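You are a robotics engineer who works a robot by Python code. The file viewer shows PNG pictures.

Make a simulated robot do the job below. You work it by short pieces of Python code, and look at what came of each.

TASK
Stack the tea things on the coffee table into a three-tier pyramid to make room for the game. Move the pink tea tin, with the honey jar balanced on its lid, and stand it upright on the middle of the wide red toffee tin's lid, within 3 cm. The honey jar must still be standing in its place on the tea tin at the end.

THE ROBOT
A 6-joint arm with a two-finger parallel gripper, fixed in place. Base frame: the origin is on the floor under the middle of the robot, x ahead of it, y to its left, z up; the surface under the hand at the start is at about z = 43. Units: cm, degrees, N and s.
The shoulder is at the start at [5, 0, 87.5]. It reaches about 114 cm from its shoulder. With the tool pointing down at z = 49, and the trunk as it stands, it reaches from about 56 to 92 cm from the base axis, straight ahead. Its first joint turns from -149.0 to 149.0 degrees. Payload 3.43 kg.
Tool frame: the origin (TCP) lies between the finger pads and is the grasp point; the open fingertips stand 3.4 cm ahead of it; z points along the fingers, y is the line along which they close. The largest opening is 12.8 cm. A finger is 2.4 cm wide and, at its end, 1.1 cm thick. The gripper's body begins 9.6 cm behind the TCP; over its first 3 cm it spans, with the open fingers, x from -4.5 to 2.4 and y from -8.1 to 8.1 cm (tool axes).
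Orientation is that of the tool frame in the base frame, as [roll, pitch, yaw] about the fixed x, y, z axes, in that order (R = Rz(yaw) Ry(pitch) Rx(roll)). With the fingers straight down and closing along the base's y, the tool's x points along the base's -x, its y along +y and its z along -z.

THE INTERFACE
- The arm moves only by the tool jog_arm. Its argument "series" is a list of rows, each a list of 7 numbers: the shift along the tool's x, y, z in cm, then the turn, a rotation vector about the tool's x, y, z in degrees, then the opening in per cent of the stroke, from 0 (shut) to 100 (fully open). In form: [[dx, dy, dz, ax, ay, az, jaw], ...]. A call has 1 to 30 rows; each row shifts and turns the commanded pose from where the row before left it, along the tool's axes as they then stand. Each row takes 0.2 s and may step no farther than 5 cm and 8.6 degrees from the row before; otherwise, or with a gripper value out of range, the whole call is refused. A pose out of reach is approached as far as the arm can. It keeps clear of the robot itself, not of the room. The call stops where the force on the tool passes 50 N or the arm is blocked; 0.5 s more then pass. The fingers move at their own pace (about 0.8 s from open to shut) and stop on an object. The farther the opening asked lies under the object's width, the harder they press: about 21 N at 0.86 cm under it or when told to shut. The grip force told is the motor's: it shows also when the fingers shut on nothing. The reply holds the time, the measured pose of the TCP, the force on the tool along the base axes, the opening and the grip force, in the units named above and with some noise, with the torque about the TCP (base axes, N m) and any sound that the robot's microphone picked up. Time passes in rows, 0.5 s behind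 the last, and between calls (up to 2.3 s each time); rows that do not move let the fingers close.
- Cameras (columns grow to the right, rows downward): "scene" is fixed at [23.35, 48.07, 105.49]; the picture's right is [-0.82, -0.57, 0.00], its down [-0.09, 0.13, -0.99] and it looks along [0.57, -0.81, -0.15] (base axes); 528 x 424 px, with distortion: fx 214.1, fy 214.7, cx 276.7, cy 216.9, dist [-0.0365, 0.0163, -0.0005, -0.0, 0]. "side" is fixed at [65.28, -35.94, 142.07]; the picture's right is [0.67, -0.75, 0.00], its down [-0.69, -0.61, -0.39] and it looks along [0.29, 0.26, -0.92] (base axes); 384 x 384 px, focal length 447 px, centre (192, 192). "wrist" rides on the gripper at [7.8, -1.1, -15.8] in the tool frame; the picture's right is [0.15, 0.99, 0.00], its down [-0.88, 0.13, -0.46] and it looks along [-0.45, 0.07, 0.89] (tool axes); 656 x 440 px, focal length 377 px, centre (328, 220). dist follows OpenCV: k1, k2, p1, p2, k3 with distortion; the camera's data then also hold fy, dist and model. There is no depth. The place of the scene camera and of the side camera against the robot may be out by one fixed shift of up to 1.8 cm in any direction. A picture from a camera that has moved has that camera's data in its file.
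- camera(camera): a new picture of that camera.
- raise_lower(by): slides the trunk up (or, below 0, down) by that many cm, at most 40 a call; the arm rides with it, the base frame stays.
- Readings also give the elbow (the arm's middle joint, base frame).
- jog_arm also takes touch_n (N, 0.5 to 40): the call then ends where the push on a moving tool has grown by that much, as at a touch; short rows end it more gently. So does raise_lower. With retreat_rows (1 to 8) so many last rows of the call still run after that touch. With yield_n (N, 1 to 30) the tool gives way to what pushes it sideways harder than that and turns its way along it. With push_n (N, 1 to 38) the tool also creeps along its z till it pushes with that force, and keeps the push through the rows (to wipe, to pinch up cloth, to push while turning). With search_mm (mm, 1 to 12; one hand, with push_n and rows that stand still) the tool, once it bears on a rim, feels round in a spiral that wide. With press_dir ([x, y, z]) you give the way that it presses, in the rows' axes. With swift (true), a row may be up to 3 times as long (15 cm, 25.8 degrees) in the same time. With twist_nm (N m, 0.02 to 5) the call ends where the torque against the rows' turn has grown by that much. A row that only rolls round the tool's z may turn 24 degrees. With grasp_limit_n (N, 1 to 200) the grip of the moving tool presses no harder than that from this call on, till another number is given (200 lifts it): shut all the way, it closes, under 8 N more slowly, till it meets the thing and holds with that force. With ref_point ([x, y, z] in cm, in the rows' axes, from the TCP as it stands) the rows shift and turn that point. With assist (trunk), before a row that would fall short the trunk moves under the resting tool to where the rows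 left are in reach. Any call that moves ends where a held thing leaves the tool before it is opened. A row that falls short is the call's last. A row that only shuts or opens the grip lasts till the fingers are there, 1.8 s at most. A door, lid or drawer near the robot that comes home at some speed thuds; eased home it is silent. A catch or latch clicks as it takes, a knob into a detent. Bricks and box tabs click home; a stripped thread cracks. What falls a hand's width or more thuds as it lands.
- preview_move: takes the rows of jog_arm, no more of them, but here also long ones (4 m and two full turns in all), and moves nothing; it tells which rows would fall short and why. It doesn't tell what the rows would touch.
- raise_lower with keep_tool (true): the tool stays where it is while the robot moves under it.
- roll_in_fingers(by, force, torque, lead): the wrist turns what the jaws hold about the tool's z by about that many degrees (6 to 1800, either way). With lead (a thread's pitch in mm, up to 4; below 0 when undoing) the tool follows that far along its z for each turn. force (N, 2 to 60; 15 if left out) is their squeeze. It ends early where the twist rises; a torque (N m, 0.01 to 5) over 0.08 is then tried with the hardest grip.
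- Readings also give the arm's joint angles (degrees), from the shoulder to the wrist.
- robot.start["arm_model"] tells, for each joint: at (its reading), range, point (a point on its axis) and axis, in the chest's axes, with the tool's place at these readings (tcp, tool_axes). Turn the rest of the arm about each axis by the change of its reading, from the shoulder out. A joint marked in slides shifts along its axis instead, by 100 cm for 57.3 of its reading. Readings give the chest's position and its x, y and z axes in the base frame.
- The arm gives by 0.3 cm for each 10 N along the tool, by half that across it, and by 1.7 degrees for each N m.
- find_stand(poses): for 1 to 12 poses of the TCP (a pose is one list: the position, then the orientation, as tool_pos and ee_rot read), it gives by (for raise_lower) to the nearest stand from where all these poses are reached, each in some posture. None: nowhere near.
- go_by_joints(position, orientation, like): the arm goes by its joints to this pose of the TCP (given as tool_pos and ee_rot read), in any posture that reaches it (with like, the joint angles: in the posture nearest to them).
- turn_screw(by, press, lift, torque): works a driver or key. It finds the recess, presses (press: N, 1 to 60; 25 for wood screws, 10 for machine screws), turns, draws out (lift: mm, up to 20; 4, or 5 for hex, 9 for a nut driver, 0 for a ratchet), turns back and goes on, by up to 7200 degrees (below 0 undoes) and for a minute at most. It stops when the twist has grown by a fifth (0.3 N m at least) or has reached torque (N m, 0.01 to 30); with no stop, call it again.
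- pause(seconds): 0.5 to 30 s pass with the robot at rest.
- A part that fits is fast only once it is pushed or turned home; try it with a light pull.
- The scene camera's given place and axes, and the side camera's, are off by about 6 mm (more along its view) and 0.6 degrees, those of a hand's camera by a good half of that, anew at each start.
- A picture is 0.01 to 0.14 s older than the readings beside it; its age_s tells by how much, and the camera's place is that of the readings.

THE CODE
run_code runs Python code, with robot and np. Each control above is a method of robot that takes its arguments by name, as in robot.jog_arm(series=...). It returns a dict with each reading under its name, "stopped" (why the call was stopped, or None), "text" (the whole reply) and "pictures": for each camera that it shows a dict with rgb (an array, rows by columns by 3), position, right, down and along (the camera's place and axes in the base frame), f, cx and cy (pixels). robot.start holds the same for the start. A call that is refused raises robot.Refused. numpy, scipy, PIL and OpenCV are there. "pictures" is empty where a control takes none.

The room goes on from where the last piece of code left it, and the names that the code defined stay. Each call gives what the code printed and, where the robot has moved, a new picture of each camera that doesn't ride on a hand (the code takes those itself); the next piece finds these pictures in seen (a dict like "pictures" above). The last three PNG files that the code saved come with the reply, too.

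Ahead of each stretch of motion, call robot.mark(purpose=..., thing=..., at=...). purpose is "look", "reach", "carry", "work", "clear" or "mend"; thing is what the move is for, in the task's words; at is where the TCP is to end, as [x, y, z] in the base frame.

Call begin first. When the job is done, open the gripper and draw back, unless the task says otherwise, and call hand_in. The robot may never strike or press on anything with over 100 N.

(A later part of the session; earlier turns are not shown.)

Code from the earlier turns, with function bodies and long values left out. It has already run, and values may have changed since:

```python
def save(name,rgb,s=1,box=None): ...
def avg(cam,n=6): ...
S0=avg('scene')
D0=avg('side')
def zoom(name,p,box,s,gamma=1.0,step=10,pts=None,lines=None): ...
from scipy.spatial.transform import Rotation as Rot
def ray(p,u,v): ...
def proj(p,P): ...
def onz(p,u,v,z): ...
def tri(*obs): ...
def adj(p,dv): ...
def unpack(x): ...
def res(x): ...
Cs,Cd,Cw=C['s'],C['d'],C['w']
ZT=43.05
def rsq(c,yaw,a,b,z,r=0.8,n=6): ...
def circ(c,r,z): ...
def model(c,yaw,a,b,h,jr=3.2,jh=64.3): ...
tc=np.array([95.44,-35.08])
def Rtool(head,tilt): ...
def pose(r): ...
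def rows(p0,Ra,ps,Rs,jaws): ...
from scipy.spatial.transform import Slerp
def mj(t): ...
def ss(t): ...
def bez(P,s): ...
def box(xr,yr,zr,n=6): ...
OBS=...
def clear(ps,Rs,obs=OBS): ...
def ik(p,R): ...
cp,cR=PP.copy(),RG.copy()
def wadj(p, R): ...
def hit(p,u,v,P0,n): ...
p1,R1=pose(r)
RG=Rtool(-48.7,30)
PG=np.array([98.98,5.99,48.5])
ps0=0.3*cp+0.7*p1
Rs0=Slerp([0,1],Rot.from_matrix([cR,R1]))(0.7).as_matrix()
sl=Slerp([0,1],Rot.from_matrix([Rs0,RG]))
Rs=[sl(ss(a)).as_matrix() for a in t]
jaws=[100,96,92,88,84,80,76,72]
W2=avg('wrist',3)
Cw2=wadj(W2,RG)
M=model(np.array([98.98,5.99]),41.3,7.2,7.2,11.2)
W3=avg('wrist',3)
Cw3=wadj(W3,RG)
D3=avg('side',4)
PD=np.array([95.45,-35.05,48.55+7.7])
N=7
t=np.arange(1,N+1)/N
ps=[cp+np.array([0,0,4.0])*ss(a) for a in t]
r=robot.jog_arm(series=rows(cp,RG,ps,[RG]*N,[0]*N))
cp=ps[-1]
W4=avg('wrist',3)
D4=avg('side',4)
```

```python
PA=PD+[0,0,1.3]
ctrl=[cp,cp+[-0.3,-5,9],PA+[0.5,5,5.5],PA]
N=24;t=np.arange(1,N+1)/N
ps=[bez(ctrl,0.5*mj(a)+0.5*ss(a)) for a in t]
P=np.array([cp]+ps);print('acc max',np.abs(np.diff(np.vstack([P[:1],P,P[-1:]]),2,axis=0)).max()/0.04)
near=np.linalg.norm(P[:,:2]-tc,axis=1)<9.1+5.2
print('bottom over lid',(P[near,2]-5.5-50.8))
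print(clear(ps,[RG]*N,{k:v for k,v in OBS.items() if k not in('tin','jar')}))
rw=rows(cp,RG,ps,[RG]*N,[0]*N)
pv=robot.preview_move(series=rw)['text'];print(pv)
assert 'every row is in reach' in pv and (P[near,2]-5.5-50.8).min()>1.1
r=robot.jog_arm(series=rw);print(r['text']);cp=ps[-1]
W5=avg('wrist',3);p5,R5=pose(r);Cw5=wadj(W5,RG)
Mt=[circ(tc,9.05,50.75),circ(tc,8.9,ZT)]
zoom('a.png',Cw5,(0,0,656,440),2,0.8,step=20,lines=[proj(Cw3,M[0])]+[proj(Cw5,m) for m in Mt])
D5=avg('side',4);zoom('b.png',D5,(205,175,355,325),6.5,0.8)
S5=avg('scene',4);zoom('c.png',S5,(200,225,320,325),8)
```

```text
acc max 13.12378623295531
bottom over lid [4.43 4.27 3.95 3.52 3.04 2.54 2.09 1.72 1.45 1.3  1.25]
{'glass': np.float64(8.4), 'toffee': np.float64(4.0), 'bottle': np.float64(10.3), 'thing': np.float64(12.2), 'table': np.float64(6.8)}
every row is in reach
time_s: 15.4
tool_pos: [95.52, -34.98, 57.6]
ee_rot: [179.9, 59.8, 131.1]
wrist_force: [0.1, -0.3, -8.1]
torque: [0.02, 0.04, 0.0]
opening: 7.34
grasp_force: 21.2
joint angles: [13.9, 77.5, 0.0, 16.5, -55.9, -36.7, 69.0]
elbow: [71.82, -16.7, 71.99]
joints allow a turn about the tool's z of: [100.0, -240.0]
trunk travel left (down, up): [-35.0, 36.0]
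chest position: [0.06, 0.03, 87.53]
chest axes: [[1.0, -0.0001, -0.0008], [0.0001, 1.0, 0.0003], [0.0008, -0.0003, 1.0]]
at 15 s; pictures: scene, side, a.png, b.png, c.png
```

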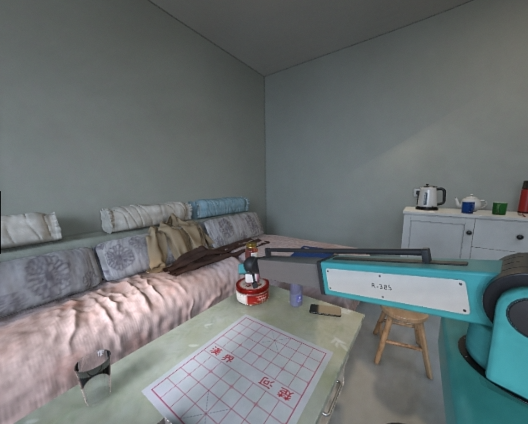

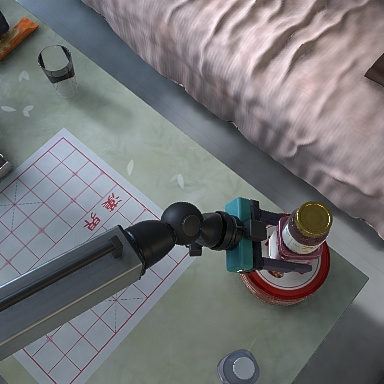

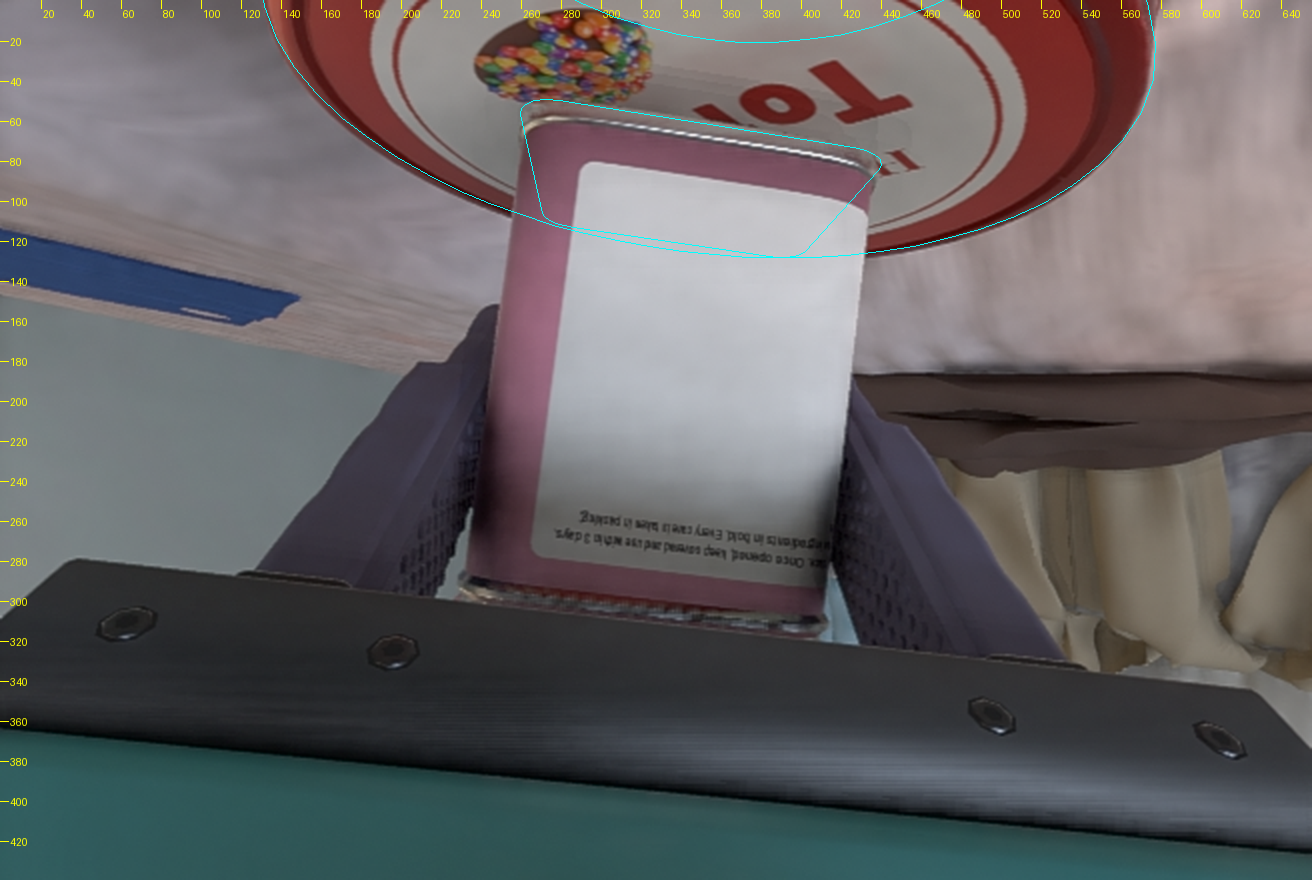

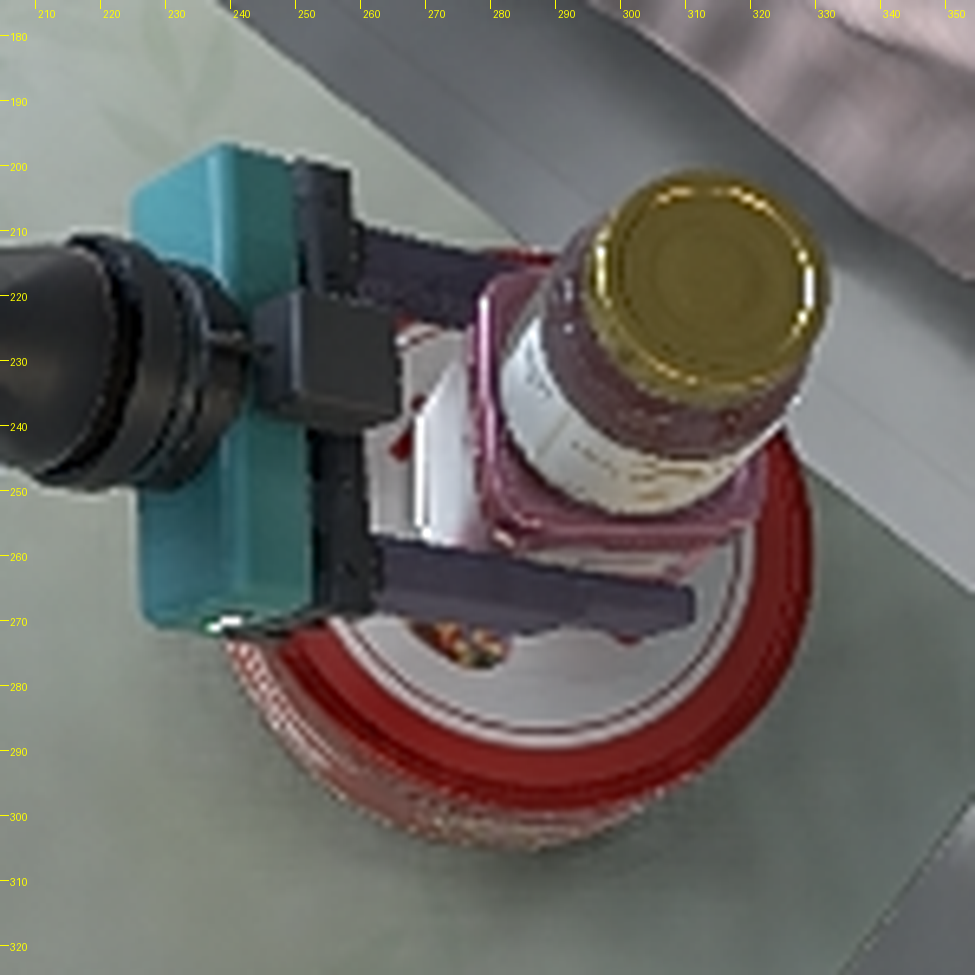

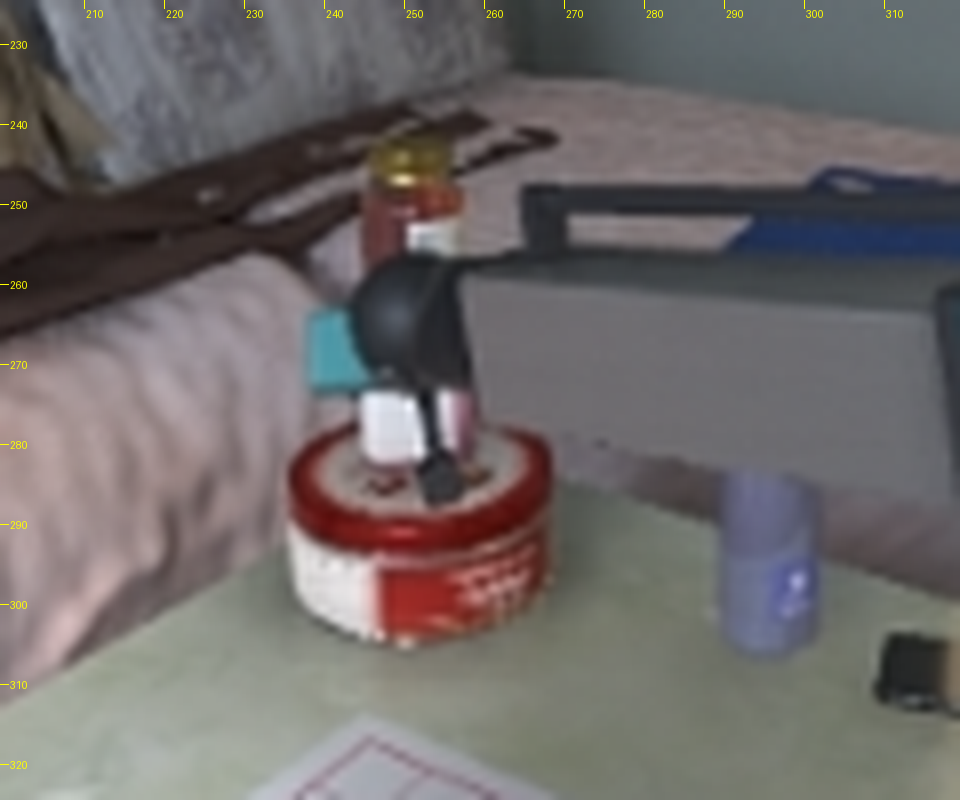

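```python
dz=np.cumsum([.2,.3,.25,.2,.15,.15,.15,.12,.12,.12,.12,.12])
ps=[cp-[0,0,d] for d in dz]
r=robot.jog_arm(series=rows(cp,RG,ps,[RG]*len(ps),[0]*len(ps)),touch_n=5.5);print(r['text'],r['stopped'])
W6=avg('wrist',3);p6,R6=pose(r);Cw6=wadj(W6,RG)
zoom('a.png',Cw6,(0,0,656,440),2,0.8,step=20,lines=[proj(Cw3,M[0])]+[proj(Cw6,m) for m in Mt])
```

```text
time_s: 17.6
tool_pos: [95.5, -34.99, 56.49]
ee_rot: [179.9, 59.8, 131.1]
wrist_force: [-0.4, 0.1, -5.2]
torque: [-0.01, -0.04, -0.01]
opening: 7.34
grasp_force: 21.0
joint angles: [13.9, 76.7, 0.0, 16.6, -56.9, -36.3, 70.3]
elbow: [72.03, -16.71, 71.35]
joints allow a turn about the tool's z of: [100.0, -240.0]
trunk travel left (down, up): [-35.0, 36.0]
chest position: [0.04, 0.03, 87.53]
chest axes: [[1.0, -0.0001, -0.0005], [0.0001, 1.0, 0.0002], [0.0005, -0.0002, 1.0]]
stopped in row 9: the force on the tool changed by as much as was asked; the commanded pose now lies on the row's line, as far along as the tool got stopped in row 9: the force on the tool changed by as much as was asked; the commanded pose now lies on the row's line, as far along as the tool got
at 18 s; pictures: scene, side, a.png
```

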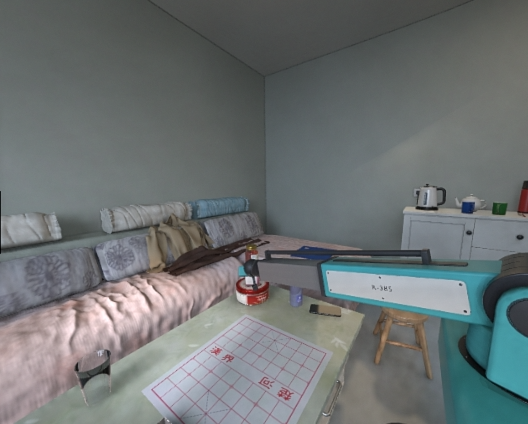

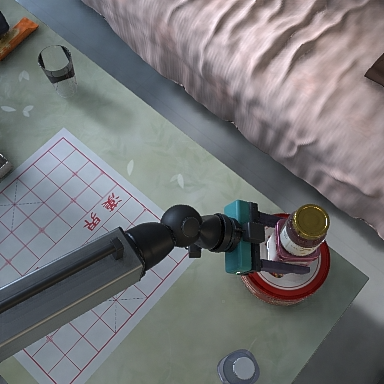

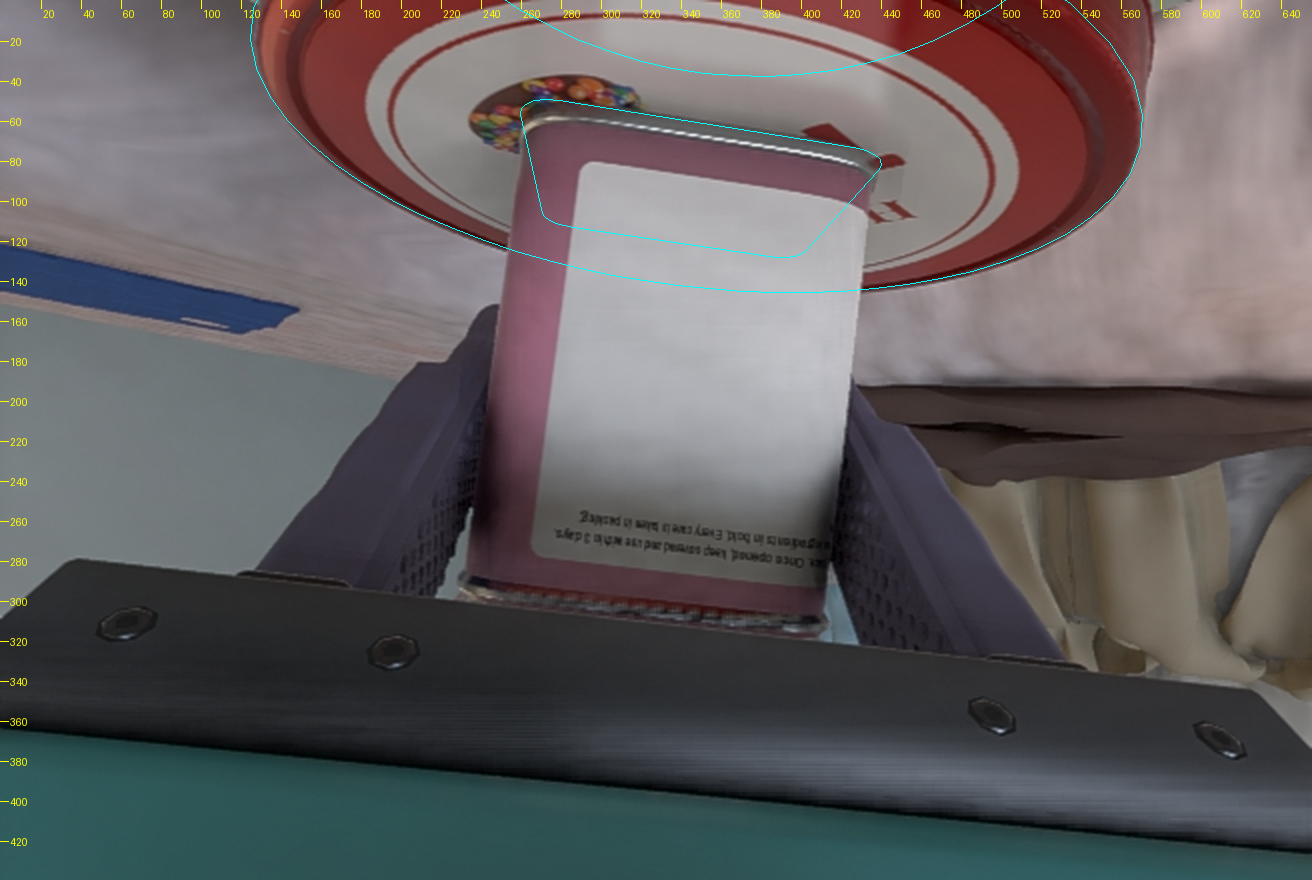

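```python
d=RG.T@np.array([0,0,-0.1])
PB=p6-12*RG[:,2]+np.array([-1,1,5.0])
robot.mark(purpose='clear',thing='pink tea tin',at=PB.tolist())
r=robot.jog_arm(series=[[*d.tolist(),0,0,0,0],[0,0,0,0,0,0,62],[0,0,0,0,0,0,82]]);print(r['text'],r['stopped'])
W7=avg('wrist',3);p7,R7=pose(r);Cw7=wadj(W7,RG)
zoom('a.png',Cw7,(0,0,656,440),2,0.8,step=20,lines=[proj(Cw3,M[0])]+[proj(Cw7,m) for m in Mt])
D7=avg('side',4);zoom('b.png',D7,(205,175,355,325),6.5,0.8)
```

```text
time_s: 19.4
tool_pos: [95.53, -34.99, 56.41]
ee_rot: [-179.9, 60.0, 131.7]
wrist_force: [0.9, -0.3, 0.2]
mean force: [0.2, -0.03, 0.2]
torque: [0.0, 0.01, -0.01]
opening: 10.47
grasp_force: 0.0
joint angles: [14.0, 76.6, 0.0, 16.6, -56.8, -35.9, 70.0]
elbow: [71.81, -16.57, 70.9]
joints allow a turn about the tool's z of: [100.0, -240.0]
trunk travel left (down, up): [-35.0, 36.0]
chest position: [-0.0, 0.05, 87.53]
chest axes: [[1.0, 0.0, 0.0], [0.0, 1.0, 0.0], [0.0, 0.0, 1.0]] None
at 19 s; pictures: scene, side, a.png, b.png
```

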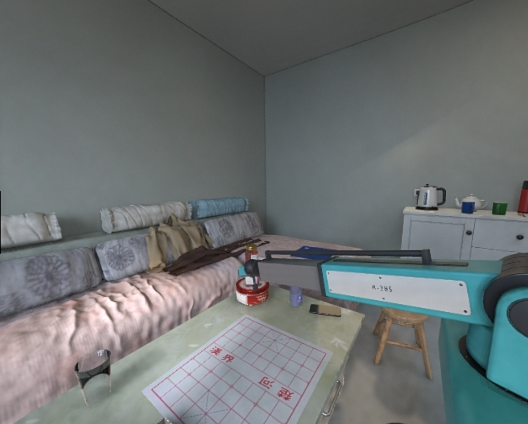

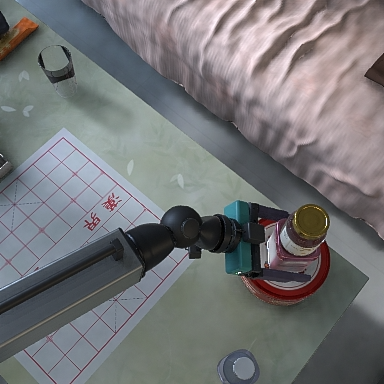

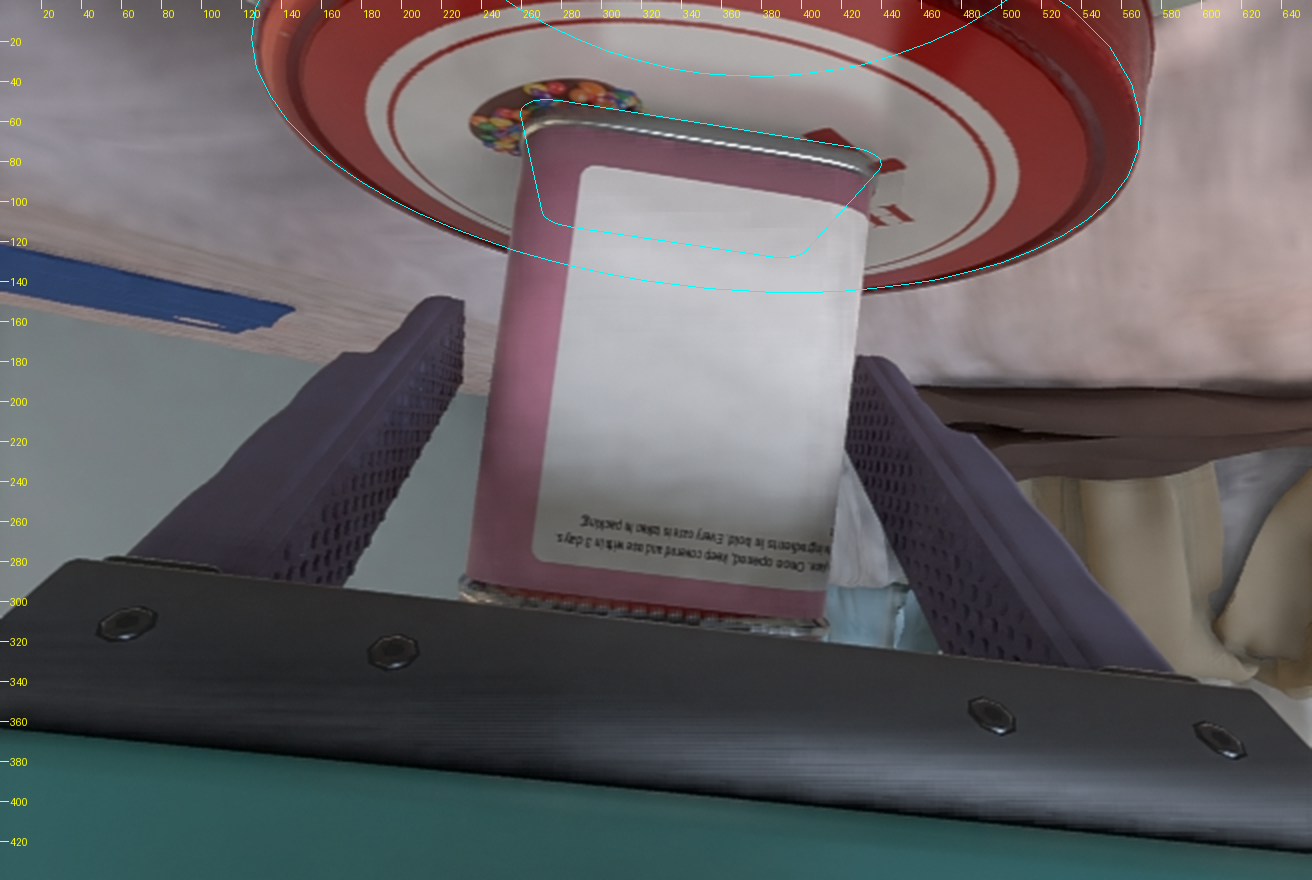

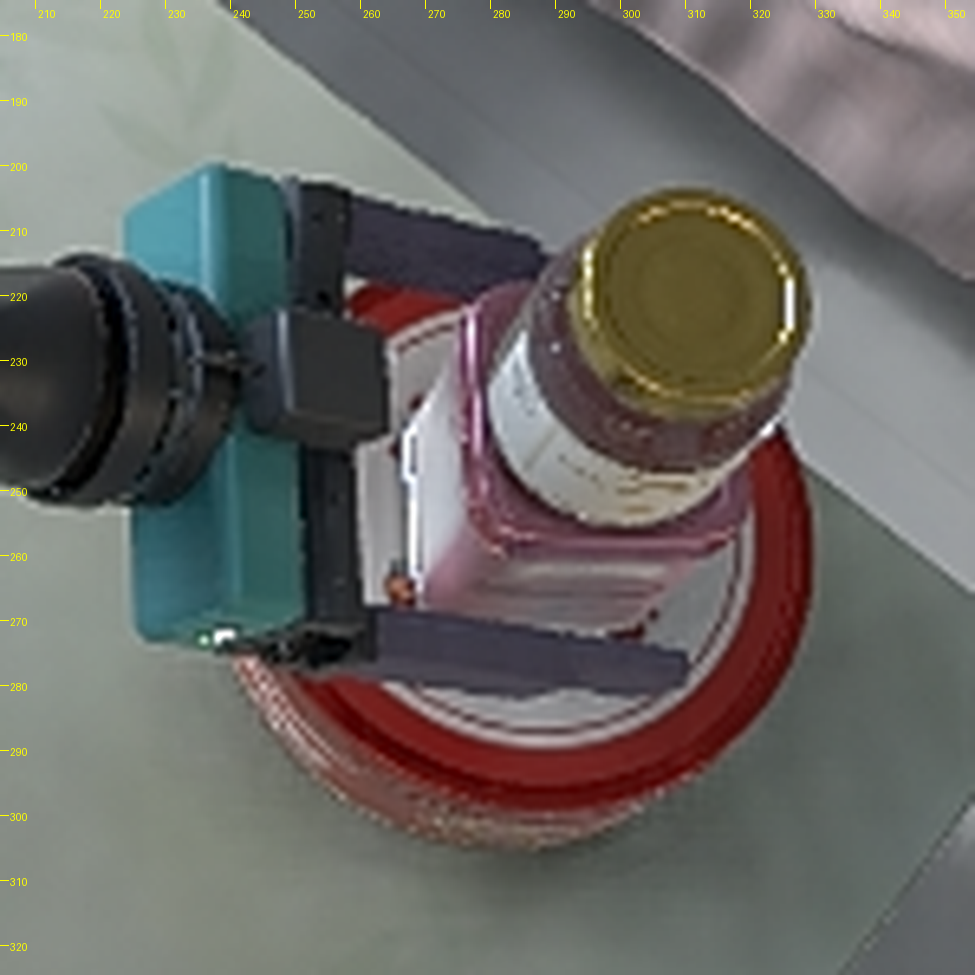

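```python
PB=p7-19*RG[:,2]
robot.mark(purpose='clear',thing='pink tea tin',at=PB.tolist())
N=10;t=np.arange(1,N+1)/N
ps=[p7+(PB-p7)*ss(a) for a in t]
r=robot.jog_arm(series=rows(p7,RG,ps,[RG]*N,[88,94]+[100]*(N-2)));print(r['text'],r['stopped'])
W8=avg('wrist',3);Cw8=wadj(W8,RG);D8=avg('side',5);S8=avg('scene',5)
ZL=50.9
Mf=[rsq(tc,41.3,7.3,7.3,ZL),rsq(tc,41.3,7.3,7.3,ZL+11.2),circ(tc,2.75,ZL+21.27),circ(tc,9.05,50.75)]
zoom('a.png',Cw8,(0,0,656,440),2,0.8,step=20,lines=[proj(Cw8,m) for m in Mf])
zoom('b.png',D8,(205,175,355,325),6.5,0.8,lines=[proj(Cd,m) for m in Mf])
df=lambda A,B:np.clip(np.abs(A['rgb']-B['rgb']*A['rgb'].mean()/B['rgb'].mean())*3,0,255)
save('c.png',np.hstack([df(S0,S8)[40:],df(D0,D8)]),1.6)
J=onz(Cd,310.3,220.5,ZL+21.27);print('jar top',J,'from lid middle',np.linalg.norm(J[:2]-tc))
```

```text
time_s: 21.9
tool_pos: [84.58, -22.55, 65.88]
ee_rot: [180.0, 60.1, 131.5]
wrist_force: [-0.3, 0.3, 0.3]
torque: [-0.05, 0.02, -0.03]
opening: 12.74
grasp_force: 0.1
joint angles: [5.8, 81.9, 0.0, 8.3, -55.3, -45.5, 70.1]
elbow: [60.81, -5.5, 79.7]
joints allow a turn about the tool's z of: [100.0, -240.0]
trunk travel left (down, up): [-35.0, 36.0]
chest position: [-0.06, -0.03, 87.49]
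chest axes: [[1.0, 0.0, 0.0001], [0.0, 1.0, 0.0], [-0.0001, 0.0, 1.0]] None
jar top [ 95.2  -34.8   72.17] from lid middle 0.3697027570176569
at 22 s; pictures: scene, side, a.png, b.png, c.png
```

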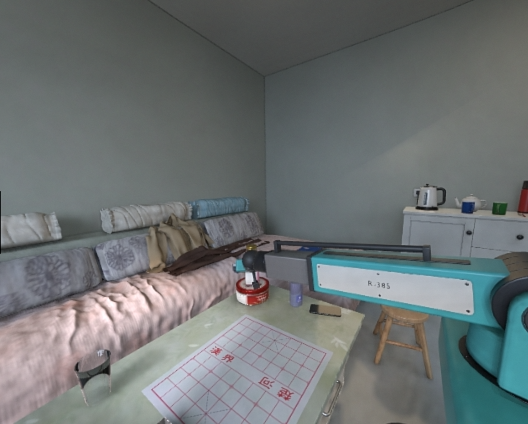

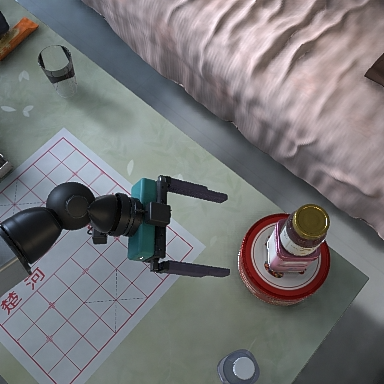

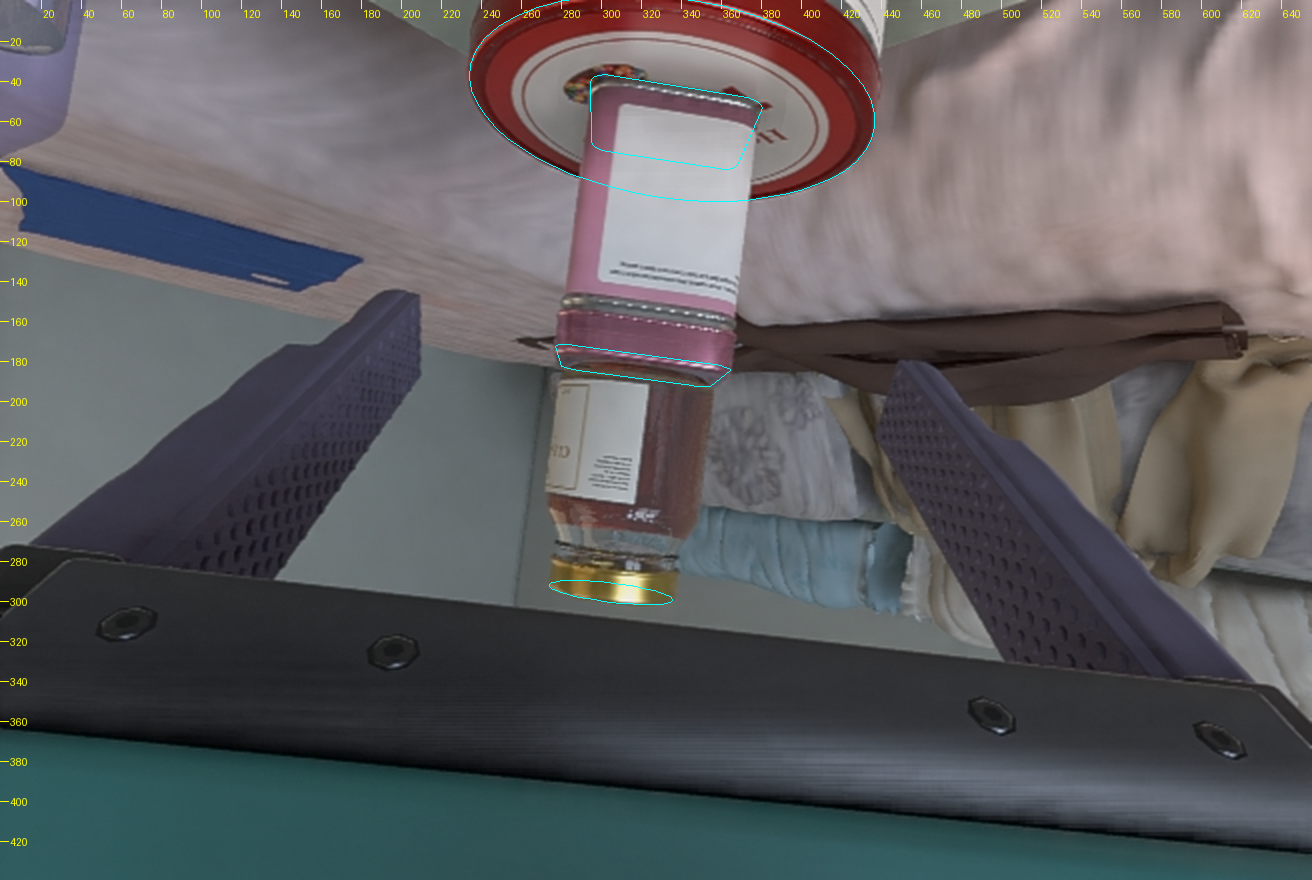

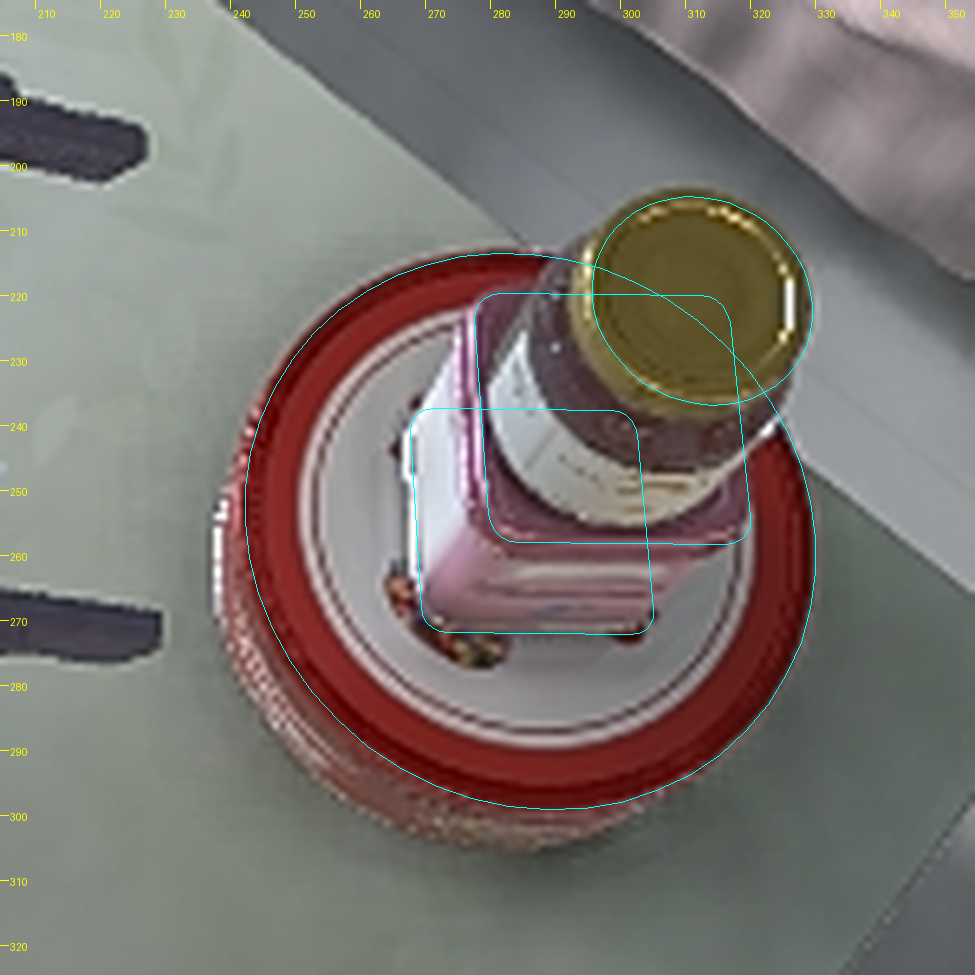

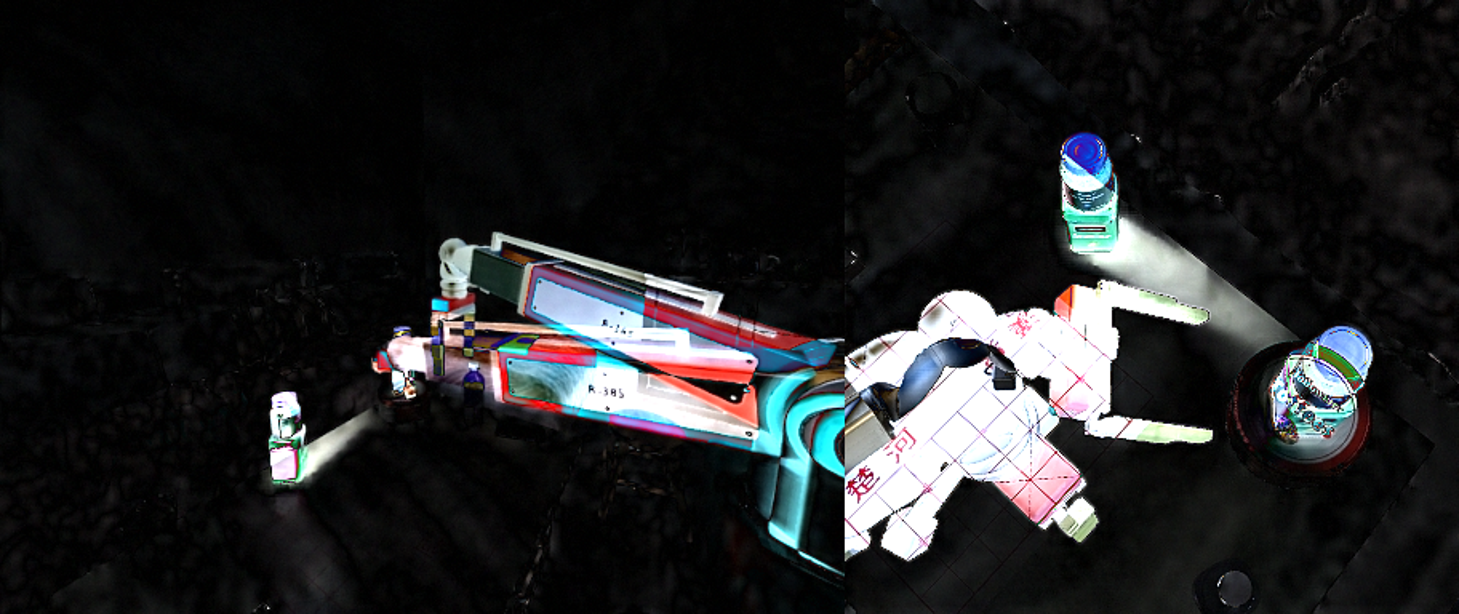

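Request:
hand_in()

```text
Handed in.
```

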